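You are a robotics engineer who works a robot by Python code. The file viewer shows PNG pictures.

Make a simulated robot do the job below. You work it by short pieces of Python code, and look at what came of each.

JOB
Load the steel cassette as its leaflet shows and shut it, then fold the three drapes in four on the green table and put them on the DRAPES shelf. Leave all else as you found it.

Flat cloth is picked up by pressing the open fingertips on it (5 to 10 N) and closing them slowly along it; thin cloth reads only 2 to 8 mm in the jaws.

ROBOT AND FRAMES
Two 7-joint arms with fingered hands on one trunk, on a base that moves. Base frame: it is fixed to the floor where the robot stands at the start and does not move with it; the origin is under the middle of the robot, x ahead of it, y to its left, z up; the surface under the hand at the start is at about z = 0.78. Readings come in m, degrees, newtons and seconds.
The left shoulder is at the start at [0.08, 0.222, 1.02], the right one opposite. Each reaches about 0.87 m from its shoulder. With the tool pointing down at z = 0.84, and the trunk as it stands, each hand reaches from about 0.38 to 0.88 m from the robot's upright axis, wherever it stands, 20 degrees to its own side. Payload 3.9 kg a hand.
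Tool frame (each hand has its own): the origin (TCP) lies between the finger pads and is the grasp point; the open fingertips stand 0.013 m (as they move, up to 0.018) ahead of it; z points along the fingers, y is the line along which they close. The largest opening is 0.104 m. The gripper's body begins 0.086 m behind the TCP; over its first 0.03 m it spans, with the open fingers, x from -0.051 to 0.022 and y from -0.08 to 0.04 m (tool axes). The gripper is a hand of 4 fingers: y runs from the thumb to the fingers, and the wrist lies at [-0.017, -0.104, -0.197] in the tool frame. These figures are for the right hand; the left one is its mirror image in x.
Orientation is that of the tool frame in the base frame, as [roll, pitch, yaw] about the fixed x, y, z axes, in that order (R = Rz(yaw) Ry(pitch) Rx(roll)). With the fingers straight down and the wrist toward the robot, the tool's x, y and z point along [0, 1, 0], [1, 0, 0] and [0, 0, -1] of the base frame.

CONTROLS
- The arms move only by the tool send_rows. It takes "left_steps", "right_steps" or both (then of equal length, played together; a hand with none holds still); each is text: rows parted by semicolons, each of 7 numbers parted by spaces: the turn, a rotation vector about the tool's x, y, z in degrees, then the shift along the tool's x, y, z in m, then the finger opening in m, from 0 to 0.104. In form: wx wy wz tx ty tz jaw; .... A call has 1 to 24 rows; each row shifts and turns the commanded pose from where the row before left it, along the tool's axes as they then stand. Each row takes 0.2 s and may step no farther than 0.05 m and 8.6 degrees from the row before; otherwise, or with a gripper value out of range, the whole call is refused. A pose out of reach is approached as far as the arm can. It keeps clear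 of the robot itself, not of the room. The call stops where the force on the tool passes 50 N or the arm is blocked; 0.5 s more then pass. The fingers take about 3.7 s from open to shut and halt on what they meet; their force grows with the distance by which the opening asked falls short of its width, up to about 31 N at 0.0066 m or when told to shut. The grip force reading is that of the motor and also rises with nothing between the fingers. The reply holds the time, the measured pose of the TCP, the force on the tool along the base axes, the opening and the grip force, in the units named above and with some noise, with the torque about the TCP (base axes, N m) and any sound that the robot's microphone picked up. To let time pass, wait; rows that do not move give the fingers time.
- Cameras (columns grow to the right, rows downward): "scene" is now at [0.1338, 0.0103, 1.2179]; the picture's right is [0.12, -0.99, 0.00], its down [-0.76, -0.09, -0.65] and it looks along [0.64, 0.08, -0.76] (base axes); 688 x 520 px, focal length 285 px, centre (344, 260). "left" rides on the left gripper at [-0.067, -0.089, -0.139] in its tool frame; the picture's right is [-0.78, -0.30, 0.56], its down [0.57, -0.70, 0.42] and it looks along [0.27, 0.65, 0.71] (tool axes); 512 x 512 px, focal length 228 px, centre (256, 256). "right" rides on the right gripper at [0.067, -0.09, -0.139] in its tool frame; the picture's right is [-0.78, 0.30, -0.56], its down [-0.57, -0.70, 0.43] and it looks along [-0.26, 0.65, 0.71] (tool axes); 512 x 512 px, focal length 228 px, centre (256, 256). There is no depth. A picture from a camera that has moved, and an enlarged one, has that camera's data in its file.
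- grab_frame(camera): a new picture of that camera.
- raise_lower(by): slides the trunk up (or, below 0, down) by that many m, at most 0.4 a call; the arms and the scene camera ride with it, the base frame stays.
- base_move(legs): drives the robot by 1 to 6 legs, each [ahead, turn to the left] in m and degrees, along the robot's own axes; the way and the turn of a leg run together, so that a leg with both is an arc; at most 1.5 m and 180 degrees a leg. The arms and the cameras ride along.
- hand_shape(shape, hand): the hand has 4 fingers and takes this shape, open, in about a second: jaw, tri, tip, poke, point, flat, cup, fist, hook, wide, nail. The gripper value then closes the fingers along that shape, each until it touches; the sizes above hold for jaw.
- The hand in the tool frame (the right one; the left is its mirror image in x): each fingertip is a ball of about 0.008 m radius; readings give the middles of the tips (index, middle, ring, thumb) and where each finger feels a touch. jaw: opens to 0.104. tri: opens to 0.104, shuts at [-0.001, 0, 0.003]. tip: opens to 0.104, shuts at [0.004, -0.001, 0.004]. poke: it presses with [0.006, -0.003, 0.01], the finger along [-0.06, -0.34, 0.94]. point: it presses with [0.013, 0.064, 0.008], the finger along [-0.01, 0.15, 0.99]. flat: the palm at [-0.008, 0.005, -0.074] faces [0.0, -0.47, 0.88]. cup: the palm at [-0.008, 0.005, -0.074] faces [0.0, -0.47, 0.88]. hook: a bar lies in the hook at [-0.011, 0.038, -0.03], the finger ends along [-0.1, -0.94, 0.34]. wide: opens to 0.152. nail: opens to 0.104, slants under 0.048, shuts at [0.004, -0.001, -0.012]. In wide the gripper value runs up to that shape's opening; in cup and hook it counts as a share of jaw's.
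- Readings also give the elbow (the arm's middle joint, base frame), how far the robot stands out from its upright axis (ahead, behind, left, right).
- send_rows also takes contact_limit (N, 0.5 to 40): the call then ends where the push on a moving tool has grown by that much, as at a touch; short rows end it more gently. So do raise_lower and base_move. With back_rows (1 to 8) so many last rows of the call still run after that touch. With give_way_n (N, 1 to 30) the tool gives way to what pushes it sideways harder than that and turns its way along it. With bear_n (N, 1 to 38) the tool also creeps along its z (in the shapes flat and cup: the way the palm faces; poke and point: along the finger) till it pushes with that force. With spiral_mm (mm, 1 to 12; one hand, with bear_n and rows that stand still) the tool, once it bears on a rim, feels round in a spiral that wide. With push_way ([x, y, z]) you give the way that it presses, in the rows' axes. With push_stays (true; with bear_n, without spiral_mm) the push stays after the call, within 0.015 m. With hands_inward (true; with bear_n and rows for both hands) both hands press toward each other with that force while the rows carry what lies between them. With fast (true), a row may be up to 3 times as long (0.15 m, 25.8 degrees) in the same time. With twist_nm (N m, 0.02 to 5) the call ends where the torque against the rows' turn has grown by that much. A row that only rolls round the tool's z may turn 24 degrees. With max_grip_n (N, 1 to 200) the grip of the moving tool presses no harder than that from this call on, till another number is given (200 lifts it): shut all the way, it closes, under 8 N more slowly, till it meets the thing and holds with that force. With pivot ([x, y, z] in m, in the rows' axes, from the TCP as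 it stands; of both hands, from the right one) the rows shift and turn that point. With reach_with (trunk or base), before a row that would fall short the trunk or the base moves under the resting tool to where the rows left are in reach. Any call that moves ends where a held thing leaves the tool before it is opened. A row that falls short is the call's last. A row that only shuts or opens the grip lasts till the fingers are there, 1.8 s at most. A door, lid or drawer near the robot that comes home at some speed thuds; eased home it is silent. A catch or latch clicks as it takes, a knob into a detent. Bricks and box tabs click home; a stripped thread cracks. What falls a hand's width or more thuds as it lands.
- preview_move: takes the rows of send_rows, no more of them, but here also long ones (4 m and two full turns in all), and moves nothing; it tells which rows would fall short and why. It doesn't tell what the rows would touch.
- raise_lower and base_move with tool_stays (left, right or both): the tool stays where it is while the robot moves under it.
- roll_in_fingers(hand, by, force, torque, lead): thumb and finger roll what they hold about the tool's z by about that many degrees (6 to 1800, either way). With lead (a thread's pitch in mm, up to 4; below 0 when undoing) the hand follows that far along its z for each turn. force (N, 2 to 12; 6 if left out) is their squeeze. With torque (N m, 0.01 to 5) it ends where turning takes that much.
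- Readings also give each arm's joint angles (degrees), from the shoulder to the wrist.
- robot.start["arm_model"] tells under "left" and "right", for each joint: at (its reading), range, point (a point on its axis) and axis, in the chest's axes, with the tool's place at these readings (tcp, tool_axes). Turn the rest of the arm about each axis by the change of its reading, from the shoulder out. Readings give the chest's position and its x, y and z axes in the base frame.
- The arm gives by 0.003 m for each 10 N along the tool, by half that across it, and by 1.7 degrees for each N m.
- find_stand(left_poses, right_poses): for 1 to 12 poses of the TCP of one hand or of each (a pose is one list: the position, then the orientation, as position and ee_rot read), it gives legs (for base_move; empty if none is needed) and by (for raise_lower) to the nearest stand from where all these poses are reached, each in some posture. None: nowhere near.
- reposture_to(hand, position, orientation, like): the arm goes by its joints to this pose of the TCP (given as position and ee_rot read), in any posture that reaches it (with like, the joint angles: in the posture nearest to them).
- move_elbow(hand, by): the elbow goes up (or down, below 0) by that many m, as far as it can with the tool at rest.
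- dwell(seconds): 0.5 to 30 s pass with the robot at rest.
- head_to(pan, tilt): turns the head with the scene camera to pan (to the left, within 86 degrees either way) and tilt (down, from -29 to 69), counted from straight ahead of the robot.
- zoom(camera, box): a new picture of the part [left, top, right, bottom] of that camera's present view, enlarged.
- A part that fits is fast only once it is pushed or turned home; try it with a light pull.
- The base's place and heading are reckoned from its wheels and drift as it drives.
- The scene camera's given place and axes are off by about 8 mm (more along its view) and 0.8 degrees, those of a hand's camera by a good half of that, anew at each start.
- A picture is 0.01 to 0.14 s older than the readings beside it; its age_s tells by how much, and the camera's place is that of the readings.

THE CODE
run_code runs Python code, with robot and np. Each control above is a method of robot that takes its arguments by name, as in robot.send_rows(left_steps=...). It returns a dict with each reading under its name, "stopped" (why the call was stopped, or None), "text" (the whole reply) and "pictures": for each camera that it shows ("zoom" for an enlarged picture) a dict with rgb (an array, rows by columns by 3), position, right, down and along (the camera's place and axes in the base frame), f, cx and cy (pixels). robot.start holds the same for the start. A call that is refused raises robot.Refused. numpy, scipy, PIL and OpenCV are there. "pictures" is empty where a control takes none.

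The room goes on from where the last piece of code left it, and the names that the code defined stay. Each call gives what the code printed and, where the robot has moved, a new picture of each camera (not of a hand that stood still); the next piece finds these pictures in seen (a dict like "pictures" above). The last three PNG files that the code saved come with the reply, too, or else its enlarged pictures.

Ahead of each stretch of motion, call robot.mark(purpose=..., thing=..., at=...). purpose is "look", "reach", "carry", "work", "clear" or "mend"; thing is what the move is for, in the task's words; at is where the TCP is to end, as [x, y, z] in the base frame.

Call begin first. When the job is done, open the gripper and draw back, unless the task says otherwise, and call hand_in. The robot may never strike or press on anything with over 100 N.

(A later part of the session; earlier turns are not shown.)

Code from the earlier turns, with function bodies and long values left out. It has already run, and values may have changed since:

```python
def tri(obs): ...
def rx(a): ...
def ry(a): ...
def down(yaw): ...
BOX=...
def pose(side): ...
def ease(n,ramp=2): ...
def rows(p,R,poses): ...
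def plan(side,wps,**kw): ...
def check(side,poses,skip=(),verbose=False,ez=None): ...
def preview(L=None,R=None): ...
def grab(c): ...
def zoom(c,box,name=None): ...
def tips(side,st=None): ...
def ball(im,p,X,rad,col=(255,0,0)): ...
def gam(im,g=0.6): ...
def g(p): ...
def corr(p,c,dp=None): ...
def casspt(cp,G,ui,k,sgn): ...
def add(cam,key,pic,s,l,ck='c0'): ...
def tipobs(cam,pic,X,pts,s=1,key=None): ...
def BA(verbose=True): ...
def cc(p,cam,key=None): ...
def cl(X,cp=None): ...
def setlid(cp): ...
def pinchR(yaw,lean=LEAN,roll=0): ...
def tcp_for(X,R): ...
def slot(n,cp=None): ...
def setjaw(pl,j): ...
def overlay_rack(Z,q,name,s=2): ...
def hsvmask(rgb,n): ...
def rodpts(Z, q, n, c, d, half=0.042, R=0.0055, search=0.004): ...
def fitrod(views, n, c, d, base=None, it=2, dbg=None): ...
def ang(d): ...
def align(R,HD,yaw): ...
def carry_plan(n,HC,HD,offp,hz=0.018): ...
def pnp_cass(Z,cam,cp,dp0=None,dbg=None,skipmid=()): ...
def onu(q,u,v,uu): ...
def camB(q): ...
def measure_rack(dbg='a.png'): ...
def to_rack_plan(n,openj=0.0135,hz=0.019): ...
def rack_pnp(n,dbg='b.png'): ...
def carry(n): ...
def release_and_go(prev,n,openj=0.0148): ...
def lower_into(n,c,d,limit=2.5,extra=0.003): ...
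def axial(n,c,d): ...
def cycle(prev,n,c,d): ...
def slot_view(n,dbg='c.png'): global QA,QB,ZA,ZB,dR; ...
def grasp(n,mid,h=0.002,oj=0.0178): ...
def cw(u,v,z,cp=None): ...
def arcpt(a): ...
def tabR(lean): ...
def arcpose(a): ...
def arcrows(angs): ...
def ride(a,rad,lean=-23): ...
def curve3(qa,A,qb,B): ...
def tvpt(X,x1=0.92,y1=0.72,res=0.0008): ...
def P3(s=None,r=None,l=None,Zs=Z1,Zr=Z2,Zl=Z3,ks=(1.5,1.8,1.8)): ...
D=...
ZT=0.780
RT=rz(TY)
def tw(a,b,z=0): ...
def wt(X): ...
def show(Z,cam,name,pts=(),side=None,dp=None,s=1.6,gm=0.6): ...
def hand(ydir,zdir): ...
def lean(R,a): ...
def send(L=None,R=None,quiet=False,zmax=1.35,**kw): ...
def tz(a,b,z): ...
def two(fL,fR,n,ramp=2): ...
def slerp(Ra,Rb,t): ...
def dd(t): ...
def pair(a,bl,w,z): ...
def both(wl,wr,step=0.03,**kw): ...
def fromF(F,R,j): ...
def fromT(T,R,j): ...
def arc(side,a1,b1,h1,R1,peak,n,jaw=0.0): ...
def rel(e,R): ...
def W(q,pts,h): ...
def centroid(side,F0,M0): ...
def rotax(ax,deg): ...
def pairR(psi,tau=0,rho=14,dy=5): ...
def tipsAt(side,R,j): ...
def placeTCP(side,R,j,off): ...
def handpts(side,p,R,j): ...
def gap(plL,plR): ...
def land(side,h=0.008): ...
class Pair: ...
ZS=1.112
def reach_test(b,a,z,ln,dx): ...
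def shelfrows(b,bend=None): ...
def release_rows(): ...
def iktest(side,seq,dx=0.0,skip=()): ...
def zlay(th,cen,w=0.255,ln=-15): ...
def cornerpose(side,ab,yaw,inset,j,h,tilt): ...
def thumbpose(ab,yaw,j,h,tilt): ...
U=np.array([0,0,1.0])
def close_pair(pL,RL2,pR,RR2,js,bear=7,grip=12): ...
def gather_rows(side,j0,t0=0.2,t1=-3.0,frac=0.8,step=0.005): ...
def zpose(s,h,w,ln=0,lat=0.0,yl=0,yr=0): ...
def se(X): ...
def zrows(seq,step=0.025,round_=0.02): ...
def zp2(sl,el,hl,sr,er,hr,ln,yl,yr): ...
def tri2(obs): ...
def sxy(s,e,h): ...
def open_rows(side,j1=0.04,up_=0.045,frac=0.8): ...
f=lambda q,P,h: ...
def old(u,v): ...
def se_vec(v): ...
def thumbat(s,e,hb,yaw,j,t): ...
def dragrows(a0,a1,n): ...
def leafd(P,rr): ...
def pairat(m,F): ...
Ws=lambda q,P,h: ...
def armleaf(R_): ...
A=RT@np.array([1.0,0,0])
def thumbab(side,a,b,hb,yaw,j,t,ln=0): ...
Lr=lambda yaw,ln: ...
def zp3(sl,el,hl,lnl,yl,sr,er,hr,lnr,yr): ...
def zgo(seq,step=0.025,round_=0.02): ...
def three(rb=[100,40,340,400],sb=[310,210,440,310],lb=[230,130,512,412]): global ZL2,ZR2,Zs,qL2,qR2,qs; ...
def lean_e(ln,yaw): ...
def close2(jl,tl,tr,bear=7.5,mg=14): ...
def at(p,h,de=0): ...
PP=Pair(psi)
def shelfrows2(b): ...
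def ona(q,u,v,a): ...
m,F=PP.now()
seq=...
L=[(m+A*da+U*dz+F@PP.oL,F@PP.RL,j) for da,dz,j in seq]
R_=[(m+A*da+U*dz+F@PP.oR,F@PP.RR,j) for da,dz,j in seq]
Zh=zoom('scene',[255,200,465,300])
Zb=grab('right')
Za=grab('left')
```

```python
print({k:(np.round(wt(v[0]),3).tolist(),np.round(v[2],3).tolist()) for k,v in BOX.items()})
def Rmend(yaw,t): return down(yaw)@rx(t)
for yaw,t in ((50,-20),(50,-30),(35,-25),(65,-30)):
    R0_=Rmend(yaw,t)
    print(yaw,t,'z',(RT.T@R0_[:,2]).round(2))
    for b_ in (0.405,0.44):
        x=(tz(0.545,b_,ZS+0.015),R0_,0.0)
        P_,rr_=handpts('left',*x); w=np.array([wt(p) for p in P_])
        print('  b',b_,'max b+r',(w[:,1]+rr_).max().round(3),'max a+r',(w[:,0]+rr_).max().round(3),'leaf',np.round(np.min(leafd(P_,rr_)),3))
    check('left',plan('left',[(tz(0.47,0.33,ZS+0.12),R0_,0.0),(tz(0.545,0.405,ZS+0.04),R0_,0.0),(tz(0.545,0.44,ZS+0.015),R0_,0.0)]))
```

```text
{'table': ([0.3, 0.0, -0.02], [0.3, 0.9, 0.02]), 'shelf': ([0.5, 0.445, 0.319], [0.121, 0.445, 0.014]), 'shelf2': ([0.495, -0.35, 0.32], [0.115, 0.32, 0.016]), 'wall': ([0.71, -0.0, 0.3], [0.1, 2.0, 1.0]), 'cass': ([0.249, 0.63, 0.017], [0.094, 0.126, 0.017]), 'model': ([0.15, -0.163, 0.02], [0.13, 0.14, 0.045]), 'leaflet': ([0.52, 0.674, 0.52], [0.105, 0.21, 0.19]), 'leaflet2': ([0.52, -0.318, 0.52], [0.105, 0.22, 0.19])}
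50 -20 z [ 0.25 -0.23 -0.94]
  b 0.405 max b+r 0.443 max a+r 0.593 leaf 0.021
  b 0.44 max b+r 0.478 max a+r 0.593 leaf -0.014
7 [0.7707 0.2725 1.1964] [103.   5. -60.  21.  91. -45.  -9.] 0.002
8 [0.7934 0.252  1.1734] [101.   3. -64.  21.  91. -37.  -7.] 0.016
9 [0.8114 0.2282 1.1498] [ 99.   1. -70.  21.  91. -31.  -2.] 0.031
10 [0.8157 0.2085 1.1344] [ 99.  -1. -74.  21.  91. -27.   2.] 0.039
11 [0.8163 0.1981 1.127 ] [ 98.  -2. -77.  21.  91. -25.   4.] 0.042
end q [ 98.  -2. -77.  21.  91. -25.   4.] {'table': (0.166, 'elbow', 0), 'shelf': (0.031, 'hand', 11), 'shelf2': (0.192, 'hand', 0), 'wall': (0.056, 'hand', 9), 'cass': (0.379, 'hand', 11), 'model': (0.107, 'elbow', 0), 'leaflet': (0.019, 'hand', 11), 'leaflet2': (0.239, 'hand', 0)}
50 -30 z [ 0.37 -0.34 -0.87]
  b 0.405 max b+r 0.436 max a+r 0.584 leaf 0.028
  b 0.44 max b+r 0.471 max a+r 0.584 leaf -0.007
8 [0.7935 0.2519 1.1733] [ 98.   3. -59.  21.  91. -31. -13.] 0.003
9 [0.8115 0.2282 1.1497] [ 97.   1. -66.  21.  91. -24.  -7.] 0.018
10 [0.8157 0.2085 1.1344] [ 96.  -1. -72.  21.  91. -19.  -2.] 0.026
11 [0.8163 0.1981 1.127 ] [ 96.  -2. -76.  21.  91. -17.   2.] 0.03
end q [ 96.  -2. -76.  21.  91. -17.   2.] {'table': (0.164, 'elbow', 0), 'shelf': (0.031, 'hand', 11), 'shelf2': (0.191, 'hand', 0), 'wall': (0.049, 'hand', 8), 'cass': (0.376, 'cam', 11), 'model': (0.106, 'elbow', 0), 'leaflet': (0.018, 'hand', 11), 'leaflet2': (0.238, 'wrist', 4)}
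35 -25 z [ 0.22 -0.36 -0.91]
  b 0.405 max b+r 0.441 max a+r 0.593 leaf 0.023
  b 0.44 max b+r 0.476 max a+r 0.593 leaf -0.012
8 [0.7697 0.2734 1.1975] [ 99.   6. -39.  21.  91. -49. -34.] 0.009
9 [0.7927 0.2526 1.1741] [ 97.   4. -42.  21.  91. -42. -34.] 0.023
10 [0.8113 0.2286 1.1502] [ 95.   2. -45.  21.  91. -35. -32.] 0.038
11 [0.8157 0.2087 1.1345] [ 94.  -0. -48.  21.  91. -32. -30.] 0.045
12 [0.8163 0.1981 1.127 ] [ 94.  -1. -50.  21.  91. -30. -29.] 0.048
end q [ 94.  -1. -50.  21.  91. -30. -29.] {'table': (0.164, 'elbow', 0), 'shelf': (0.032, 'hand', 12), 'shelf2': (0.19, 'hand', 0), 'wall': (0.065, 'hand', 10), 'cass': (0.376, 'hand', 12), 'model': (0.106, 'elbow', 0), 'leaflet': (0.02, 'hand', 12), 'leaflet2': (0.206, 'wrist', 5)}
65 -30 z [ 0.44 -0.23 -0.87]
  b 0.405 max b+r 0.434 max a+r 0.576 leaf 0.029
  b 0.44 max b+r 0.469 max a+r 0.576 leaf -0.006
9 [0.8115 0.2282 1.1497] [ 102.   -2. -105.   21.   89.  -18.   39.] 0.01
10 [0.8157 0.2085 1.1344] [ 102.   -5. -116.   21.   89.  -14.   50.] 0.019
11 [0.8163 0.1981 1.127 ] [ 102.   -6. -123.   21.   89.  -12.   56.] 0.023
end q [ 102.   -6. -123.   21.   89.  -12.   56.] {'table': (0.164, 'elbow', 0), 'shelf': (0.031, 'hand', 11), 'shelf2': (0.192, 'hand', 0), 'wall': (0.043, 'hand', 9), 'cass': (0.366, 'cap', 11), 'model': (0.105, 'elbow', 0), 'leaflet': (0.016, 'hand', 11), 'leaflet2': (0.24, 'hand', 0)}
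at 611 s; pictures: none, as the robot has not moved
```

```python
from scipy.spatial.transform import Rotation as Rot
def eul(R): return Rot.from_matrix(R).as_euler('xyz',degrees=True).round(1).tolist()
for yaw,t in ((65,-35),(75,-40),(55,-35)):
    R0_=Rmend(yaw,t)
    ps=[tz(0.535,0.39,ZS+0.012).tolist()+eul(R0_),tz(0.535,0.43,ZS+0.012).tolist()+eul(R0_)]
    o=robot.find_stand(left_poses=ps); print(yaw,t,'left',o['text'][:300])
    o=robot.find_stand(right_poses=ps); print(yaw,t,'right',o['text'][:300])
    L=plan('right',[(tz(0.45,0.33,ZS+0.11),R0_,0.0),(tz(0.535,0.39,ZS+0.04),R0_,0.0),(tz(0.535,0.39,ZS+0.012),R0_,0.0),(tz(0.535,0.43,ZS+0.012),R0_,0.0)])
    check('right',L); print(armleaf(L))
```

```text
65 -35 left legs: [[0.0, -45.0], [0.1061, 0.0], [0.0, 30.0]]
by: 0.0
65 -35 right legs: [[0.0, 15.0]]
by: 0.0
end q [ 64.  32. -48.  67.  -3. -71.  76.] {'table': (0.229, 'elbow', 0), 'shelf': (0.027, 'hand', 11), 'shelf2': (0.262, 'cam', 7), 'wall': (0.056, 'hand', 10), 'cass': (0.242, 'elbow', 1), 'model': (0.432, 'cap', 10), 'leaflet': (-0.008, 'hand', 12), 'leaflet2': (0.285, 'cam', 6)}
[ 0.185  0.176  0.163  0.149  0.136  0.123  0.107  0.08   0.059  0.042
  0.026  0.004 -0.008]
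75 -40 left legs: [[0.0, -45.0], [0.1061, 0.0], [0.0, 30.0]]
by: 0.0
75 -40 right legs: [[0.0, 15.0]]
by: 0.0
end q [ 58.  37. -46.  74.  -6. -60.  74.] {'table': (0.23, 'elbow', 0), 'shelf': (0.026, 'hand', 9), 'shelf2': (0.274, 'cam', 5), 'wall': (0.059, 'hand', 8), 'cass': (0.243, 'elbow', 0), 'model': (0.439, 'cap', 8), 'leaflet': (-0.009, 'hand', 10), 'leaflet2': (0.312, 'cam', 5)}
[ 0.183  0.171  0.152  0.133  0.115  0.086  0.061  0.042  0.026  0.004
 -0.009]
55 -35 left legs: [[0.0, -45.0], [0.1061, 0.0], [0.0, 30.0]]
by: 0.0
55 -35 right legs: [[0.075, 0.0], [0.0, 15.0]]
by: 0.0
end q [ 68.  26. -50.  57.  -5. -79.  81.] {'table': (0.228, 'elbow', 0), 'shelf': (0.023, 'cap', 12), 'shelf2': (0.247, 'cam', 7), 'wall': (0.057, 'hand', 11), 'cass': (0.239, 'elbow', 2), 'model': (0.415, 'cap', 11), 'leaflet': (-0.005, 'hand', 13), 'leaflet2': (0.263, 'cam', 7)}
[ 0.186  0.179  0.168  0.157  0.146  0.135  0.124  0.113  0.086  0.063
  0.046  0.029  0.008 -0.005]
at 611 s; pictures: scene
```

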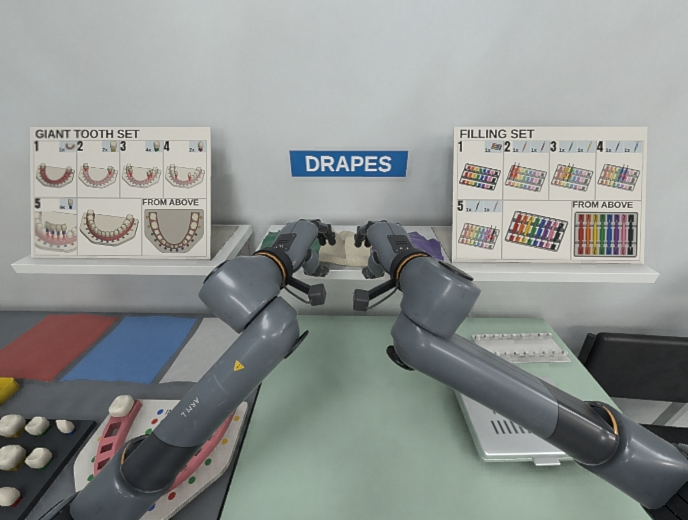

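```python
def Rm2(yaw,t,roll): return down(yaw)@rx(t)@ry(roll)
for yaw,t,ro in ((60,-20,0),(60,-20,12),(60,-20,-12),(70,-20,-18),(50,-22,-10),(80,-20,-22)):
    R0_=Rm2(yaw,t,ro)
    print((yaw,t,ro),'z',(RT.T@R0_[:,2]).round(2))
    x=(tz(0.54,0.43,ZS+0.016),R0_,0.0)
    P_,rr_=handpts('right',*x); w=np.array([wt(p) for p in P_]); hb=(P_[:,2]-ZS-rr_)
    print('   max b+r',(w[:,1]+rr_).max().round(3),'max a+r',(w[:,0]+rr_).max().round(3),'low',hb[[0,4,11,12,13]].round(3))
    L=plan('right',[(tz(0.45,0.33,ZS+0.12),R0_,0.0),(tz(0.54,0.395,ZS+0.04),R0_,0.0),(tz(0.54,0.395,ZS+0.016),R0_,0.0),x])
    check('right',L)
```

```text
(60, -20, 0) z [ 0.29 -0.19 -0.94]
   max b+r 0.481 max a+r 0.58 low [0.007 0.007 0.001 0.019 0.036]
end q [ 74.  27. -47.  52.  13. -77.  68.] {'table': (0.23, 'elbow', 0), 'shelf': (0.033, 'hand', 12), 'shelf2': (0.29, 'cam', 6), 'wall': (0.04, 'hand', 12), 'cass': (0.243, 'elbow', 0), 'model': (0.443, 'cam', 0), 'leaflet': (-0.014, 'hand', 13), 'leaflet2': (0.28, 'cam', 7)}
(60, -20, 12) z [ 0.39 -0.01 -0.92]
   max b+r 0.492 max a+r 0.574 low [0.009 0.005 0.001 0.018 0.035]
end q [ 67.  31. -40.  63.  13. -71.  72.] {'table': (0.229, 'elbow', 0), 'shelf': (0.029, 'hand', 11), 'shelf2': (0.309, 'hand', 0), 'wall': (0.044, 'hand', 11), 'cass': (0.242, 'elbow', 1), 'model': (0.444, 'cam', 0), 'leaflet': (-0.023, 'hand', 12), 'leaflet2': (0.308, 'cam', 6)}
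(60, -20, -12) z [ 0.17 -0.36 -0.92]
   max b+r 0.469 max a+r 0.586 low [0.005 0.009 0.001 0.018 0.034]
end q [ 83.  18. -56.  33.  16. -78.  64.] {'table': (0.23, 'elbow', 0), 'shelf': (0.034, 'hand', 13), 'shelf2': (0.266, 'cam', 7), 'wall': (0.034, 'hand', 13), 'cass': (0.244, 'elbow', 0), 'model': (0.442, 'cam', 0), 'leaflet': (-0.005, 'hand', 14), 'leaflet2': (0.256, 'cam', 8)}
(70, -20, -18) z [ 0.18 -0.41 -0.89]
   max b+r 0.462 max a+r 0.588 low [0.004 0.01  0.001 0.018 0.032]
end q [ 81.  22. -56.  41.  16. -77.  57.] {'table': (0.232, 'elbow', 0), 'shelf': (0.034, 'hand', 12), 'shelf2': (0.261, 'cam', 8), 'wall': (0.032, 'hand', 12), 'cass': (0.244, 'elbow', 0), 'model': (0.443, 'cam', 0), 'leaflet': (0.0, 'hand', 13), 'leaflet2': (0.264, 'cam', 7)}
(50, -22, -10) z [ 0.15 -0.38 -0.91]
   max b+r 0.468 max a+r 0.583 low [0.005 0.009 0.001 0.017 0.032]
13 [0.8076 0.2403 1.1406] [ 102.    9. -131.   21.   89.  -71.   80.] 0.003
end q [ 100.   11. -132.   21.   89.  -70.   79.] {'table': (0.229, 'elbow', 0), 'shelf': (0.034, 'hand', 14), 'shelf2': (0.252, 'cap', 11), 'wall': (0.037, 'hand', 15), 'cass': (0.242, 'elbow', 1), 'model': (0.441, 'cam', 0), 'leaflet': (-0.005, 'hand', 15), 'leaflet2': (0.246, 'cam', 9)}
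(80, -20, -22) z [ 0.22 -0.44 -0.87]
   max b+r 0.457 max a+r 0.586 low [0.003 0.011 0.001 0.017 0.031]
end q [ 77.  27. -56.  51.  17. -74.  50.] {'table': (0.232, 'elbow', 0), 'shelf': (0.034, 'hand', 12), 'shelf2': (0.263, 'cam', 8), 'wall': (0.031, 'hand', 12), 'cass': (0.245, 'elbow', 0), 'model': (0.443, 'cam', 0), 'leaflet': (0.004, 'hand', 13), 'leaflet2': (0.275, 'cam', 7)}
at 611 s; pictures: none, as the robot has not moved
```

```python
RM=Rm2(72,-24,-18)
pl,Rl=pose('left'); pr,Rr=pose('right')
wl=[(tz(0.26,0.09,1.16),Rl,0.04),(tz(0.17,0.02,1.10),slerp(Rl,lean(down(85),-25),1.0),0.04)]
wr=[(tz(0.36,0.31,ZS+0.10),slerp(Rr,RM,0.4),0.02),(tz(0.44,0.36,ZS+0.115),RM,0.0)]
L,R_=both(wl,wr,step=0.03,rstep=7.5)
print(len(L),gap(L,R_)); wl_=check('left',L); wr_=check('right',R_); print(armleaf(R_))
assert wr_['leaflet'][0]>0.03 and wr_['shelf'][0]>0.02 and wl_['model'][0]>0.04
robot.mark(purpose='mend',thing='purple drape',at=R_[-1][0].tolist())
r=send(L=L,R=R_)
Zh=zoom('scene',[255,200,465,300]); qh=show(Zh,'scene','h.png',dp=D['s8'],s=1.6)
Zb=grab('right'); qb=show(Zb,'right','r.png',s=1.8)
```

```text
11 [0.03  0.048 0.082 0.114 0.123 0.131 0.146 0.172 0.205 0.219 0.227]
6 [0.4788 0.5568 1.1378] [ 13. -23.  -5. 144.  -5. -84. -12.] 0.003
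7 [0.4591 0.5705 1.1252] [ 15. -23.  -5. 144. -10. -91. -14.] 0.011
8 [0.4395 0.5842 1.1126] [ 16. -23.  -5. 144. -15. -96. -16.] 0.015
9 [0.4264 0.5934 1.1042] [ 16. -23.  -5. 144. -19. -99. -18.] 0.018
10 [0.4198 0.5979 1.1   ] [  17.  -23.   -5.  144.  -20. -101.  -19.] 0.018
end q [  17.  -23.   -5.  144.  -20. -101.  -19.] {'table': (0.157, 'elbow', 1), 'shelf': (0.09, 'hand', 0), 'shelf2': (0.15, 'hand', 4), 'wall': (0.264, 'hand', 0), 'cass': (0.433, 'elbow', 9), 'model': (0.103, 'elbow', 0), 'leaflet': (0.298, 'hand', 0), 'leaflet2': (0.199, 'hand', 4)}
end q [  79.   29.  -50.   76.   12. -103.   57.] {'table': (0.231, 'elbow', 0), 'shelf': (0.096, 'hand', 0), 'shelf2': (0.277, 'cam', 10), 'wall': (0.135, 'hand', 10), 'cass': (0.245, 'elbow', 0), 'model': (0.444, 'cam', 0), 'leaflet': (0.072, 'hand', 10), 'leaflet2': (0.291, 'cam', 10)}
[0.187 0.18  0.171 0.161 0.15  0.138 0.125 0.112 0.099 0.09  0.086]
t=614.3 stop=None
 left p=[0.4934, 0.5453, 1.148] rot=[139.2, 9.4, 78.9] F=[-1.1, 0.4, 0.5] M=[0.06, -0.04, 0.01] open=0.0394 grip=0.0 q=[10.3, -7.4, -8.6, 143.8, 2.5, -76.9, 2.8] elbow=[0.1079, 0.5549, 0.9381]
 right p=[0.6617, 0.2991, 1.2194] rot=[150.2, 6.9, 78.5] F=[0.2, 0.8, 0.1] M=[-0.08, 0.03, -0.11] open=0.0113 grip=0.0 q=[66.2, 36.9, -44.3, 101.7, 10.4, -96.6, 60.6] elbow=[0.3401, 0.068, 1.1598]
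  | left hand out of reach, approached as far as the arm can: row 7 (row 7: the arm would meet the robot's body; short by 0.021 m and 4.0 degrees)
  | left joints allow a turn about the tool's z of: [0.0, 0.0]
  | right joints allow a turn about the tool's z of: [80.0, -170.0]
at 614 s; pictures: scene, right, left, h.png, r.png
```

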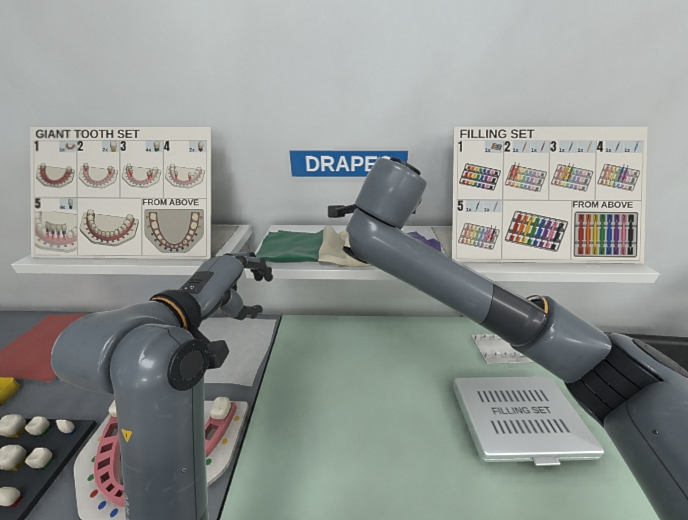

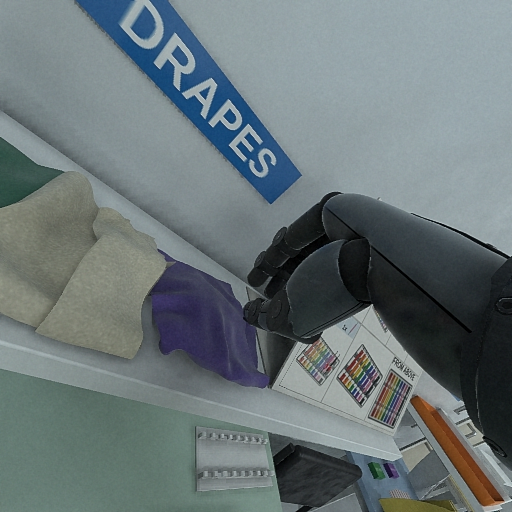

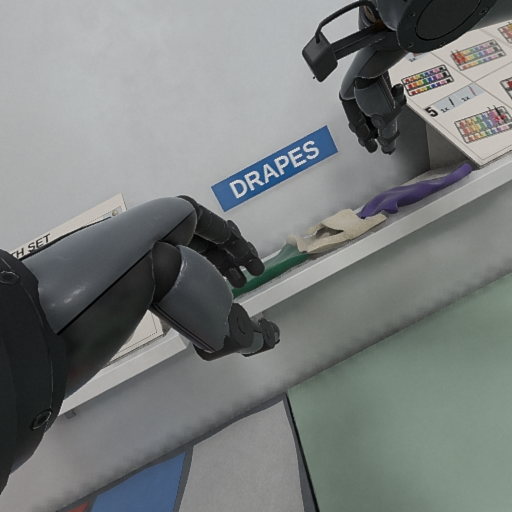

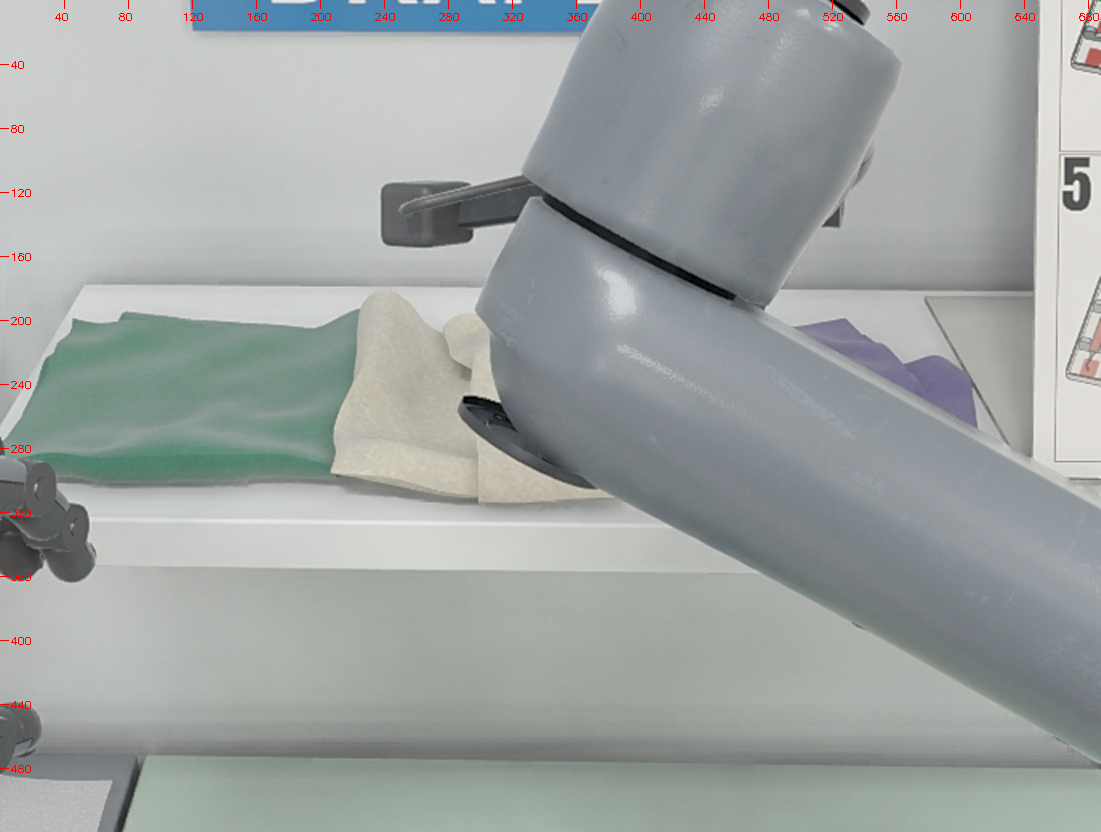

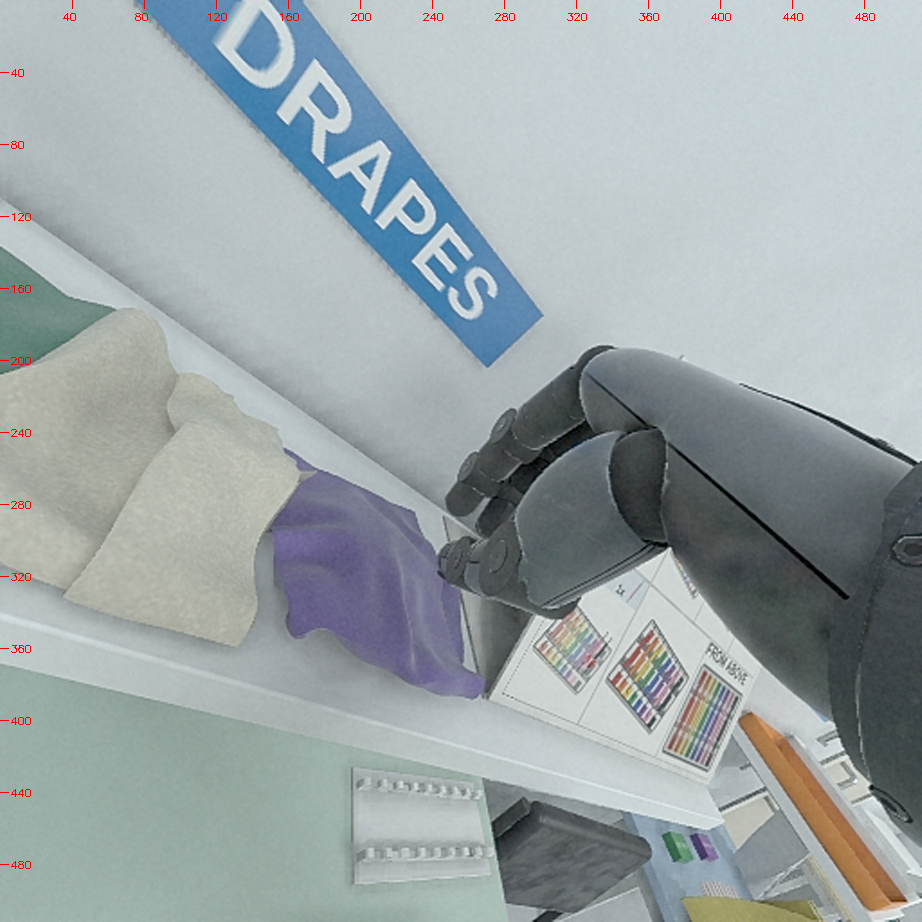

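```python
Za=zoom('right',[135,235,295,395]); qa=show(Za,'right','r.png',s=1.9,gm=0.5)
Zb=zoom('right',[0,160,210,370]); qb=show(Zb,'right','r2.png',s=1.9,gm=0.7)
Zc=zoom('left',[270,140,490,290]); qc=show(Zc,'left','l.png',s=1.9,gm=0.55)
print(wt(pose('right')[0])-[0,0,ZS-ZT],wt(qa['position'])-[0,0,ZS-ZT])
```

```text
[0.3959 0.3311 0.1074] [0.2684 0.222  0.1694]
at 614 s; pictures: r.png, r2.png, l.png
```

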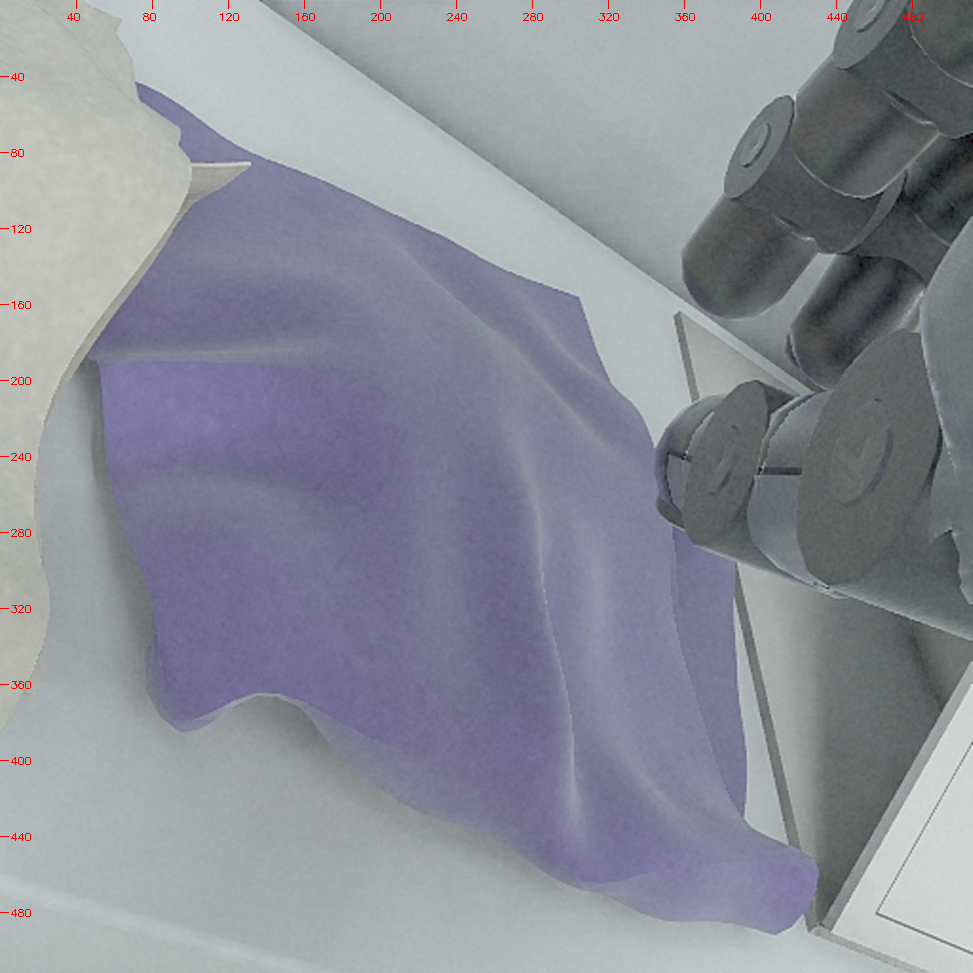

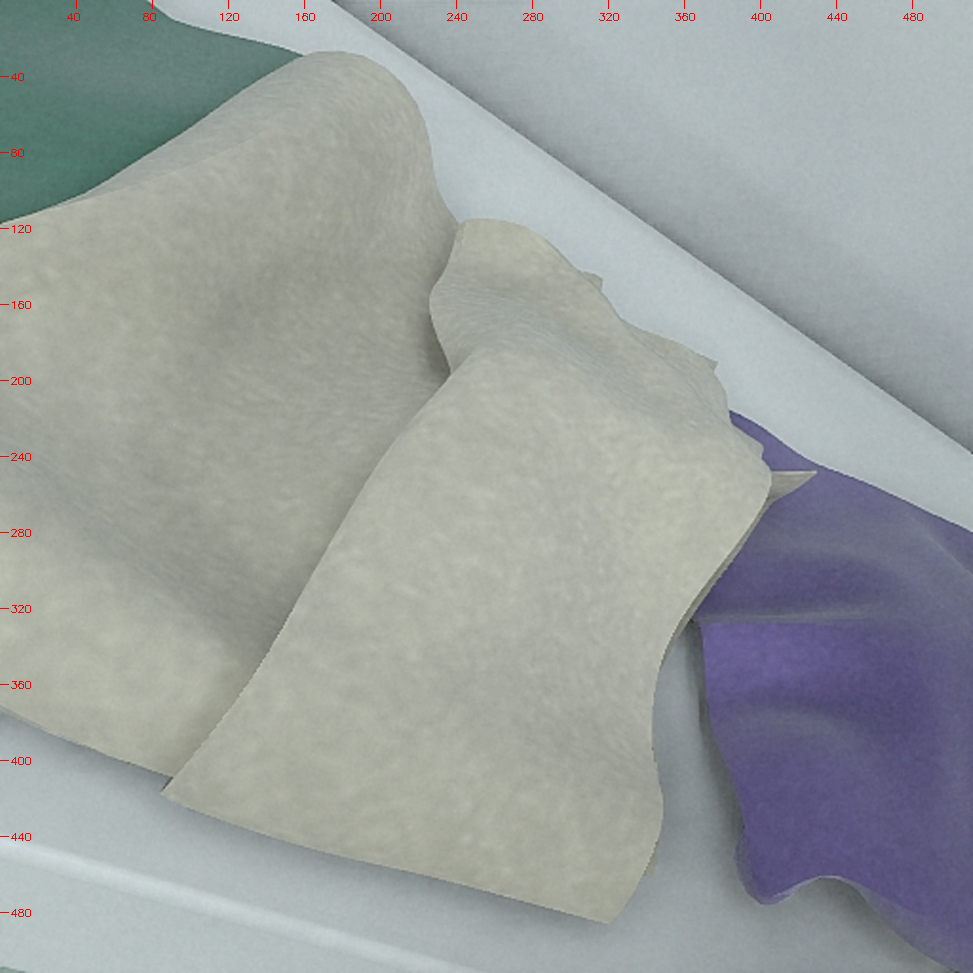

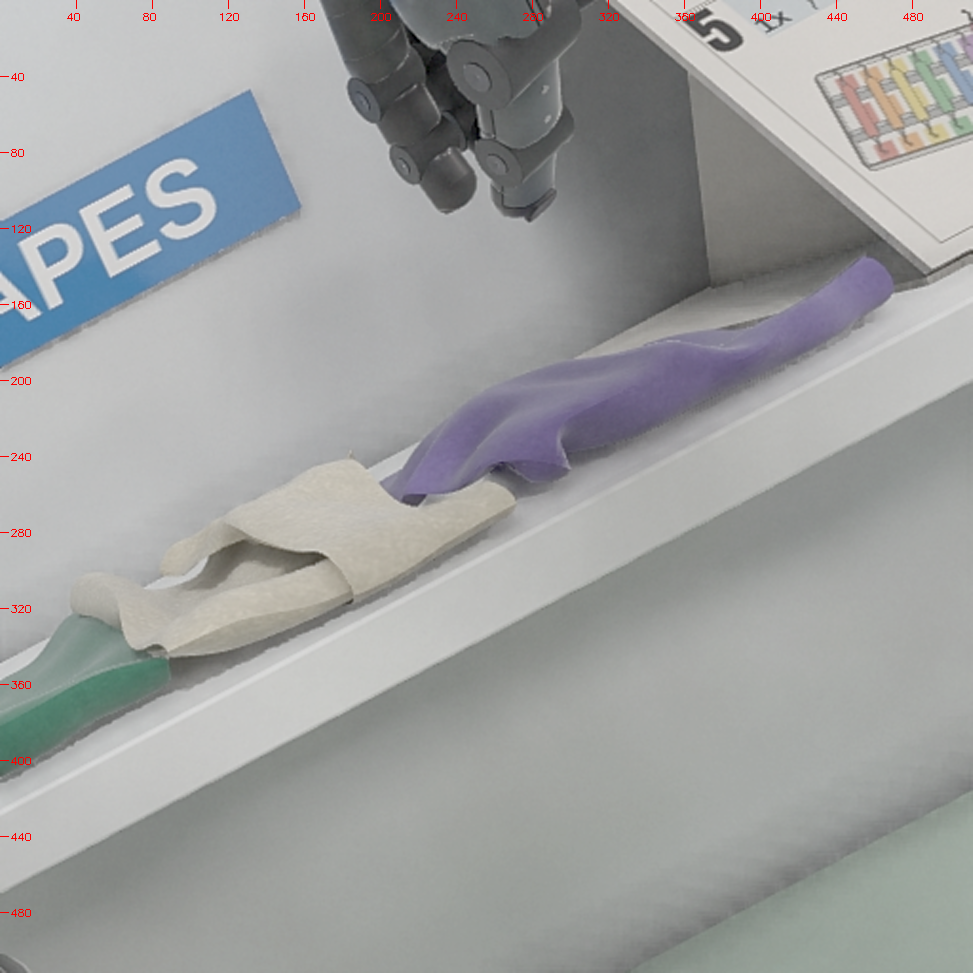

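```python
def T(a_,b_):
    X=tri([a_,b_]); return (wt(X[0])-[0,0,ZS-ZT]).round(3).tolist(),X[1]
print('beige pleat near end',T((qb,161/1.9,795/1.9),(qc,353/1.9,602/1.9)))
print('beige near-right',T((qb,610/1.9,922/1.9),(qc,514/1.9,512/1.9)))
print('beige pleat kink',T((qb,450/1.9,372/1.9),(qc,226/1.9,524/1.9)))
print('beige spike',T((qb,816/1.9,472/1.9),(qc,352/1.9,451/1.9)))
print('beige far-left bump',T((qb,335/1.9,52/1.9),(qc,90/1.9,573/1.9)))
print('purple near-right top',T((qa,815/1.9,862/1.9),(qc,866/1.9,257/1.9)))
print('purple near-left',T((qa,185/1.9,730/1.9),(qc,568/1.9,470/1.9)))
print('purple top far edge',Ws(qa,np.array([(138,85),(255,155),(400,217),(500,268),(579,297),(610,385),(650,430),(675,600),(735,600),(745,790)])/1.9,0.008))
print('beige far edge',Ws(qb,np.array([(460,222),(602,280),(717,363),(762,447),(662,810),(610,922),(161,795)])/1.9,0.01))
```

```text
beige pleat near end ([0.39, 0.227, -0.006], [0.002, 0.002])
beige near-right ([0.394, 0.292, -0.006], [0.0034, 0.0034])
beige pleat kink ([0.464, 0.223, 0.025], [0.001, 0.001])
beige spike ([0.512, 0.303, 0.019], [0.0006, 0.0006])
beige far-left bump ([0.531, 0.174, 0.028], [0.0045, 0.0045])
purple near-right top ([0.417, 0.457, 0.008], [0.0031, 0.0031])
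purple near-left ([0.407, 0.322, -0.006], [0.0023, 0.0023])
purple top far edge [[0.531, 0.282], [0.533, 0.31], [0.544, 0.35], [0.55, 0.383], [0.56, 0.412], [0.53, 0.419], [0.522, 0.433], [0.468, 0.431], [0.479, 0.454], [0.426, 0.443]]
beige far edge [[0.536, 0.206], [0.55, 0.238], [0.546, 0.273], [0.522, 0.292], [0.404, 0.291], [0.381, 0.288], [0.378, 0.228]]
at 614 s; pictures: none, as the robot has not moved
```

```python
pl,Rl=pose('left'); pr,Rr=pose('right')
def thumbS(a,b,h,R):   # thumb ball centre at (a,b,ZS+h), shut tri
    return (tz(a,b,ZS+h)-R@np.array([0.0,-0.008,0.003]),R,0.0)
wl=[(tz(0.23,0.08,1.08),Rl,0.04),(tz(0.21,0.07,1.00),Rl,0.04)]
wr=[(tz(0.48,0.37,ZS+0.095),RM,0.0),thumbS(0.535,0.395,0.055,RM)]
L,R_=both(wl,wr,step=0.028,rstep=7.5)
print(len(L),gap(L,R_)); wl_=check('left',L); wr_=check('right',R_); print(armleaf(R_)); preview(L,R_)
```

```text
8 [0.136 0.15  0.179 0.214 0.238 0.264 0.282 0.291]
end q [-21.  -7. -15. 142.  11. -48. -11.] {'table': (0.154, 'elbow', 0), 'shelf': (0.126, 'hand', 2), 'shelf2': (0.146, 'hand', 2), 'wall': (0.346, 'hand', 0), 'cass': (0.478, 'cam', 7), 'model': (0.143, 'elbow', 0), 'leaflet': (0.417, 'hand', 0), 'leaflet2': (0.204, 'hand', 0)}
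end q [ 84.  21. -57.  42.  15. -78.  57.] {'table': (0.32, 'elbow', 0), 'shelf': (0.079, 'hand', 7), 'shelf2': (0.274, 'cam', 3), 'wall': (0.034, 'hand', 7), 'cass': (0.296, 'elbow', 0), 'model': (0.48, 'cam', 1), 'leaflet': (0.036, 'hand', 7), 'leaflet2': (0.297, 'cam', 3)}
[0.118 0.104 0.084 0.067 0.055 0.045 0.038 0.035]
left hand would fall short: row 1, 2, 3, 4, 5, 6, 7, 8 (row 1: the arm would meet the robot's body; short by 0.007 m and 0.0 degrees; another posture of the arm reaches the last pose; with reach_with the robot looks for a place from which the rows are in reach)
left fingertips at the last pose, as now bent (base frame): [[0.484, 0.539, 1.016], [0.489, 0.559, 1.013], [0.43, 0.593, 1.031], [0.443, 0.551, 0.979]]
right fingertips at the last pose, as now bent (base frame): [[0.826, 0.242, 1.172], [0.819, 0.225, 1.178], [0.777, 0.239, 1.225], [0.799, 0.243, 1.164]]
at 614 s; pictures: scene
```

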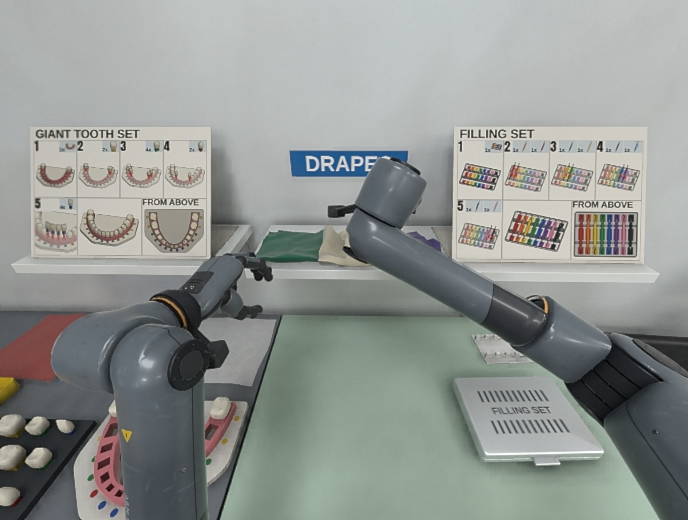

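```python
wl=[(tz(0.29,0.09,1.165),Rl,0.04),(tz(0.31,0.095,1.20),Rl,0.04)]
L,R_=both(wl,wr,step=0.028,rstep=7.5)
print(len(L),gap(L,R_)); wl_=check('left',L); 
a_={'left_steps':'; '.join(rows(*pose('left'),L)),'right_steps':'; '.join(rows(*pose('right'),R_))}
txt=robot.preview_move(**a_)['text']; print(txt)
if txt.startswith('every row is in reach'):
    robot.mark(purpose='mend',thing='purple drape',at=R_[-1][0].tolist())
    r=send(L=L,R=R_)
    Za=zoom('right',[120,200,340,420]); qa=show(Za,'right','r.png',s=1.9,gm=0.5,side='right',pts=[tz(0.546,0.402,ZS+0.004)])
    Zc=grab('left'); qc=show(Zc,'left','l.png',s=1.9,gm=0.55)
```

```text
8 [0.13  0.129 0.131 0.136 0.126 0.121 0.12  0.121]
end q [ 29.  -6.  -3. 129.   3. -80.   7.] {'table': (0.134, 'elbow', 4), 'shelf': (0.111, 'hand', 4), 'shelf2': (0.138, 'hand', 3), 'wall': (0.276, 'hand', 7), 'cass': (0.466, 'elbow', 6), 'model': (0.103, 'elbow', 6), 'leaflet': (0.375, 'hand', 7), 'leaflet2': (0.169, 'hand', 7)}
every row is in reach
left fingertips at the last pose, as now bent (base frame): [[0.585, 0.52, 1.216], [0.59, 0.539, 1.214], [0.53, 0.573, 1.231], [0.543, 0.531, 1.179]]
right fingertips at the last pose, as now bent (base frame): [[0.826, 0.242, 1.172], [0.819, 0.225, 1.178], [0.777, 0.239, 1.225], [0.799, 0.243, 1.164]]
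t=616.3 stop=None
 left p=[0.5639, 0.5305, 1.2002] rot=[139.0, 9.5, 79.1] F=[-1.1, 0.4, 0.6] M=[0.06, -0.01, 0.0] open=0.0394 grip=0.0 q=[27.6, 13.2, -9.2, 130.6, 9.4, -75.1, 23.6] elbow=[0.1922, 0.6519, 0.979]
 right p=[0.8097, 0.241, 1.1721] rot=[154.8, 16.5, 64.2] F=[0.1, 0.6, 0.4] M=[-0.05, 0.03, -0.05] open=0.0 grip=3.4 q=[84.1, 20.9, -56.7, 42.2, 14.3, -78.2, 57.4] elbow=[0.362, 0.1749, 1.2181]
  | left joints allow a turn about the tool's z of: [240.0, -80.0]
  | right joints allow a turn about the tool's z of: [10.0, -70.0]
at 616 s; pictures: scene, right, left, r.png, l.png
```

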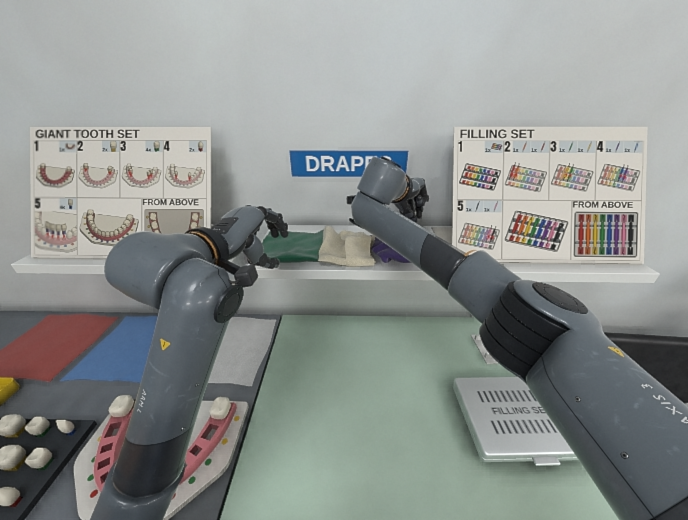

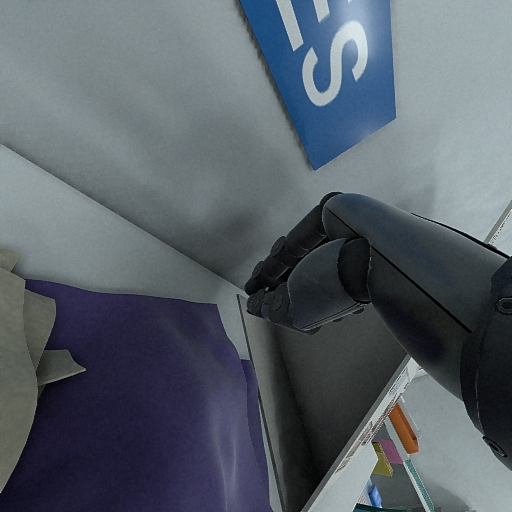

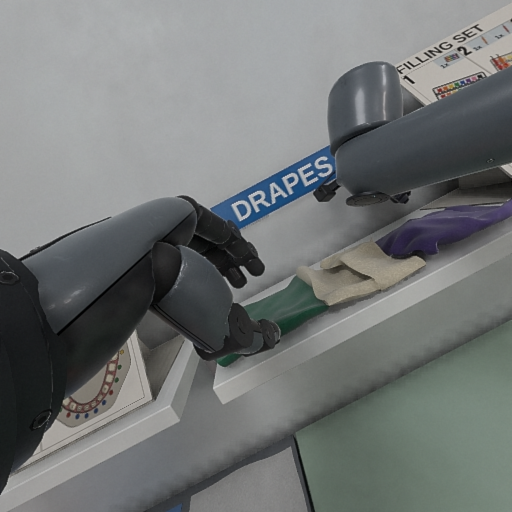

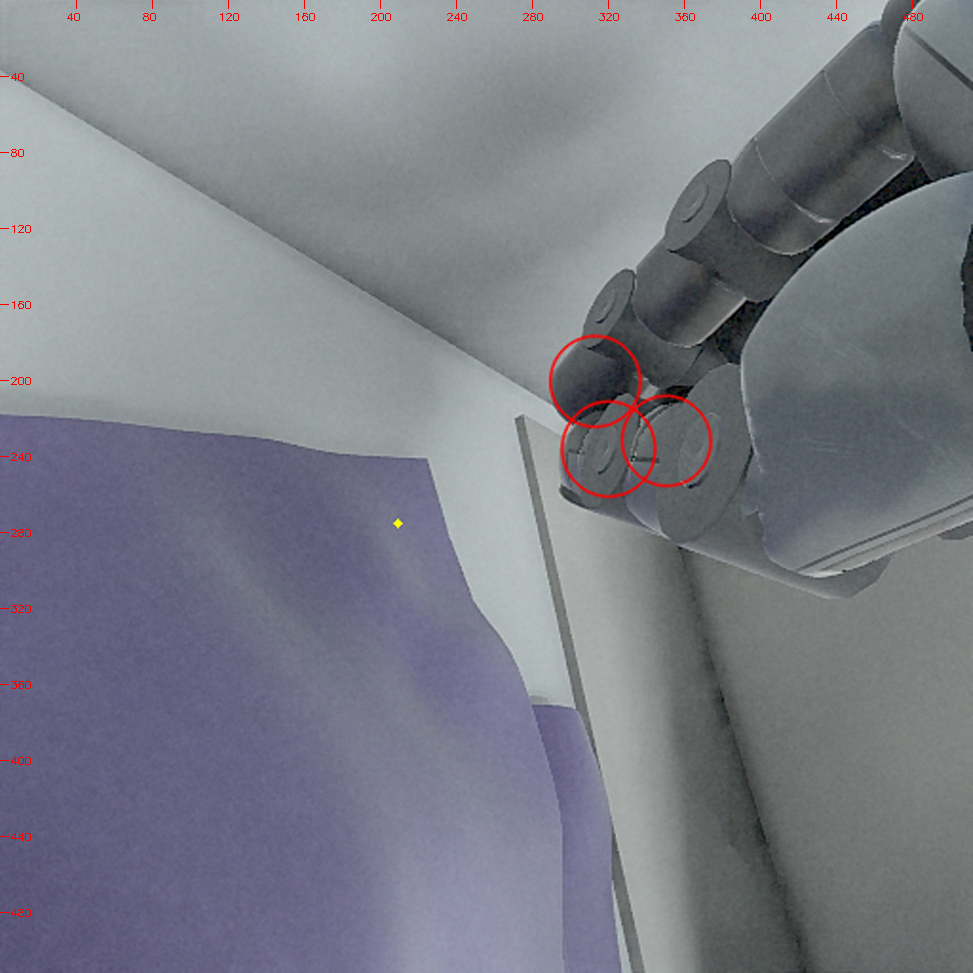

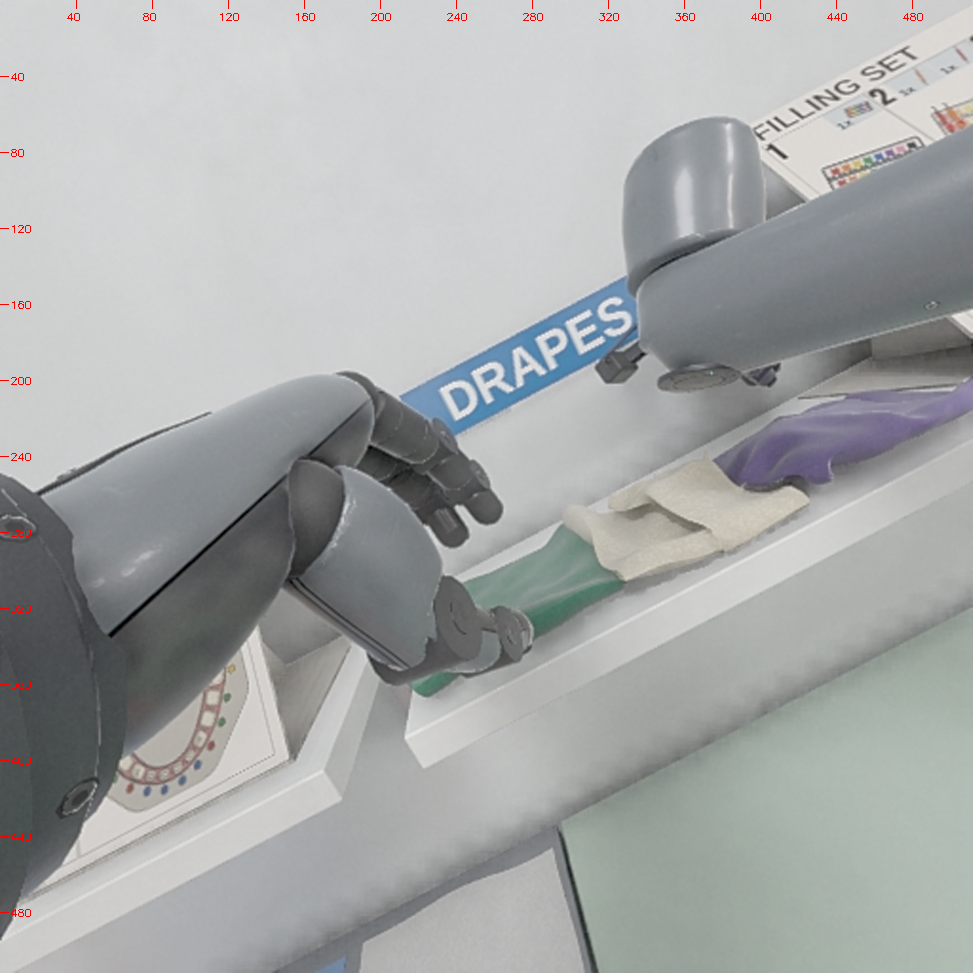

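```python
for h in (0.003,0.01,0.02):
    print(h,Ws(qa,np.array([(427,460),(270,440),(0,415),(475,600),(515,655),(533,704),(578,710),(612,830),(562,850)])/1.9,h))
print('plate',Ws(qa,np.array([(516,418),(635,970)])/1.9,0.0))
Zd=zoom('right',[0,220,300,512]); qd=show(Zd,'right','r.png',s=1.9,gm=0.45)
Ze=zoom('scene',[360,205,460,280]); qe=show(Ze,'scene','s.png',dp=D['s8'],s=1.4,gm=0.55)
print([ (wt(t)-[0,0,ZS-ZT]).round(3).tolist() for t in tips('right')])
```

```text
0.003 [[0.565, 0.416], [0.554, 0.37], [0.541, 0.321], [0.535, 0.426], [0.525, 0.437], [0.516, 0.441], [0.516, 0.459], [0.493, 0.462], [0.489, 0.441]]
0.01 [[0.559, 0.406], [0.548, 0.363], [0.536, 0.317], [0.531, 0.415], [0.521, 0.426], [0.512, 0.429], [0.513, 0.446], [0.49, 0.45], [0.487, 0.43]]
0.02 [[0.549, 0.392], [0.54, 0.353], [0.529, 0.311], [0.524, 0.4], [0.515, 0.41], [0.507, 0.413], [0.508, 0.429], [0.487, 0.432], [0.484, 0.414]]
plate [[0.595, 0.463], [0.469, 0.465]]
[[0.548, 0.394, 0.057], [0.538, 0.408, 0.061], [0.507, 0.395, 0.118], [0.536, 0.395, 0.055]]
at 616 s; pictures: r.png, s.png
```

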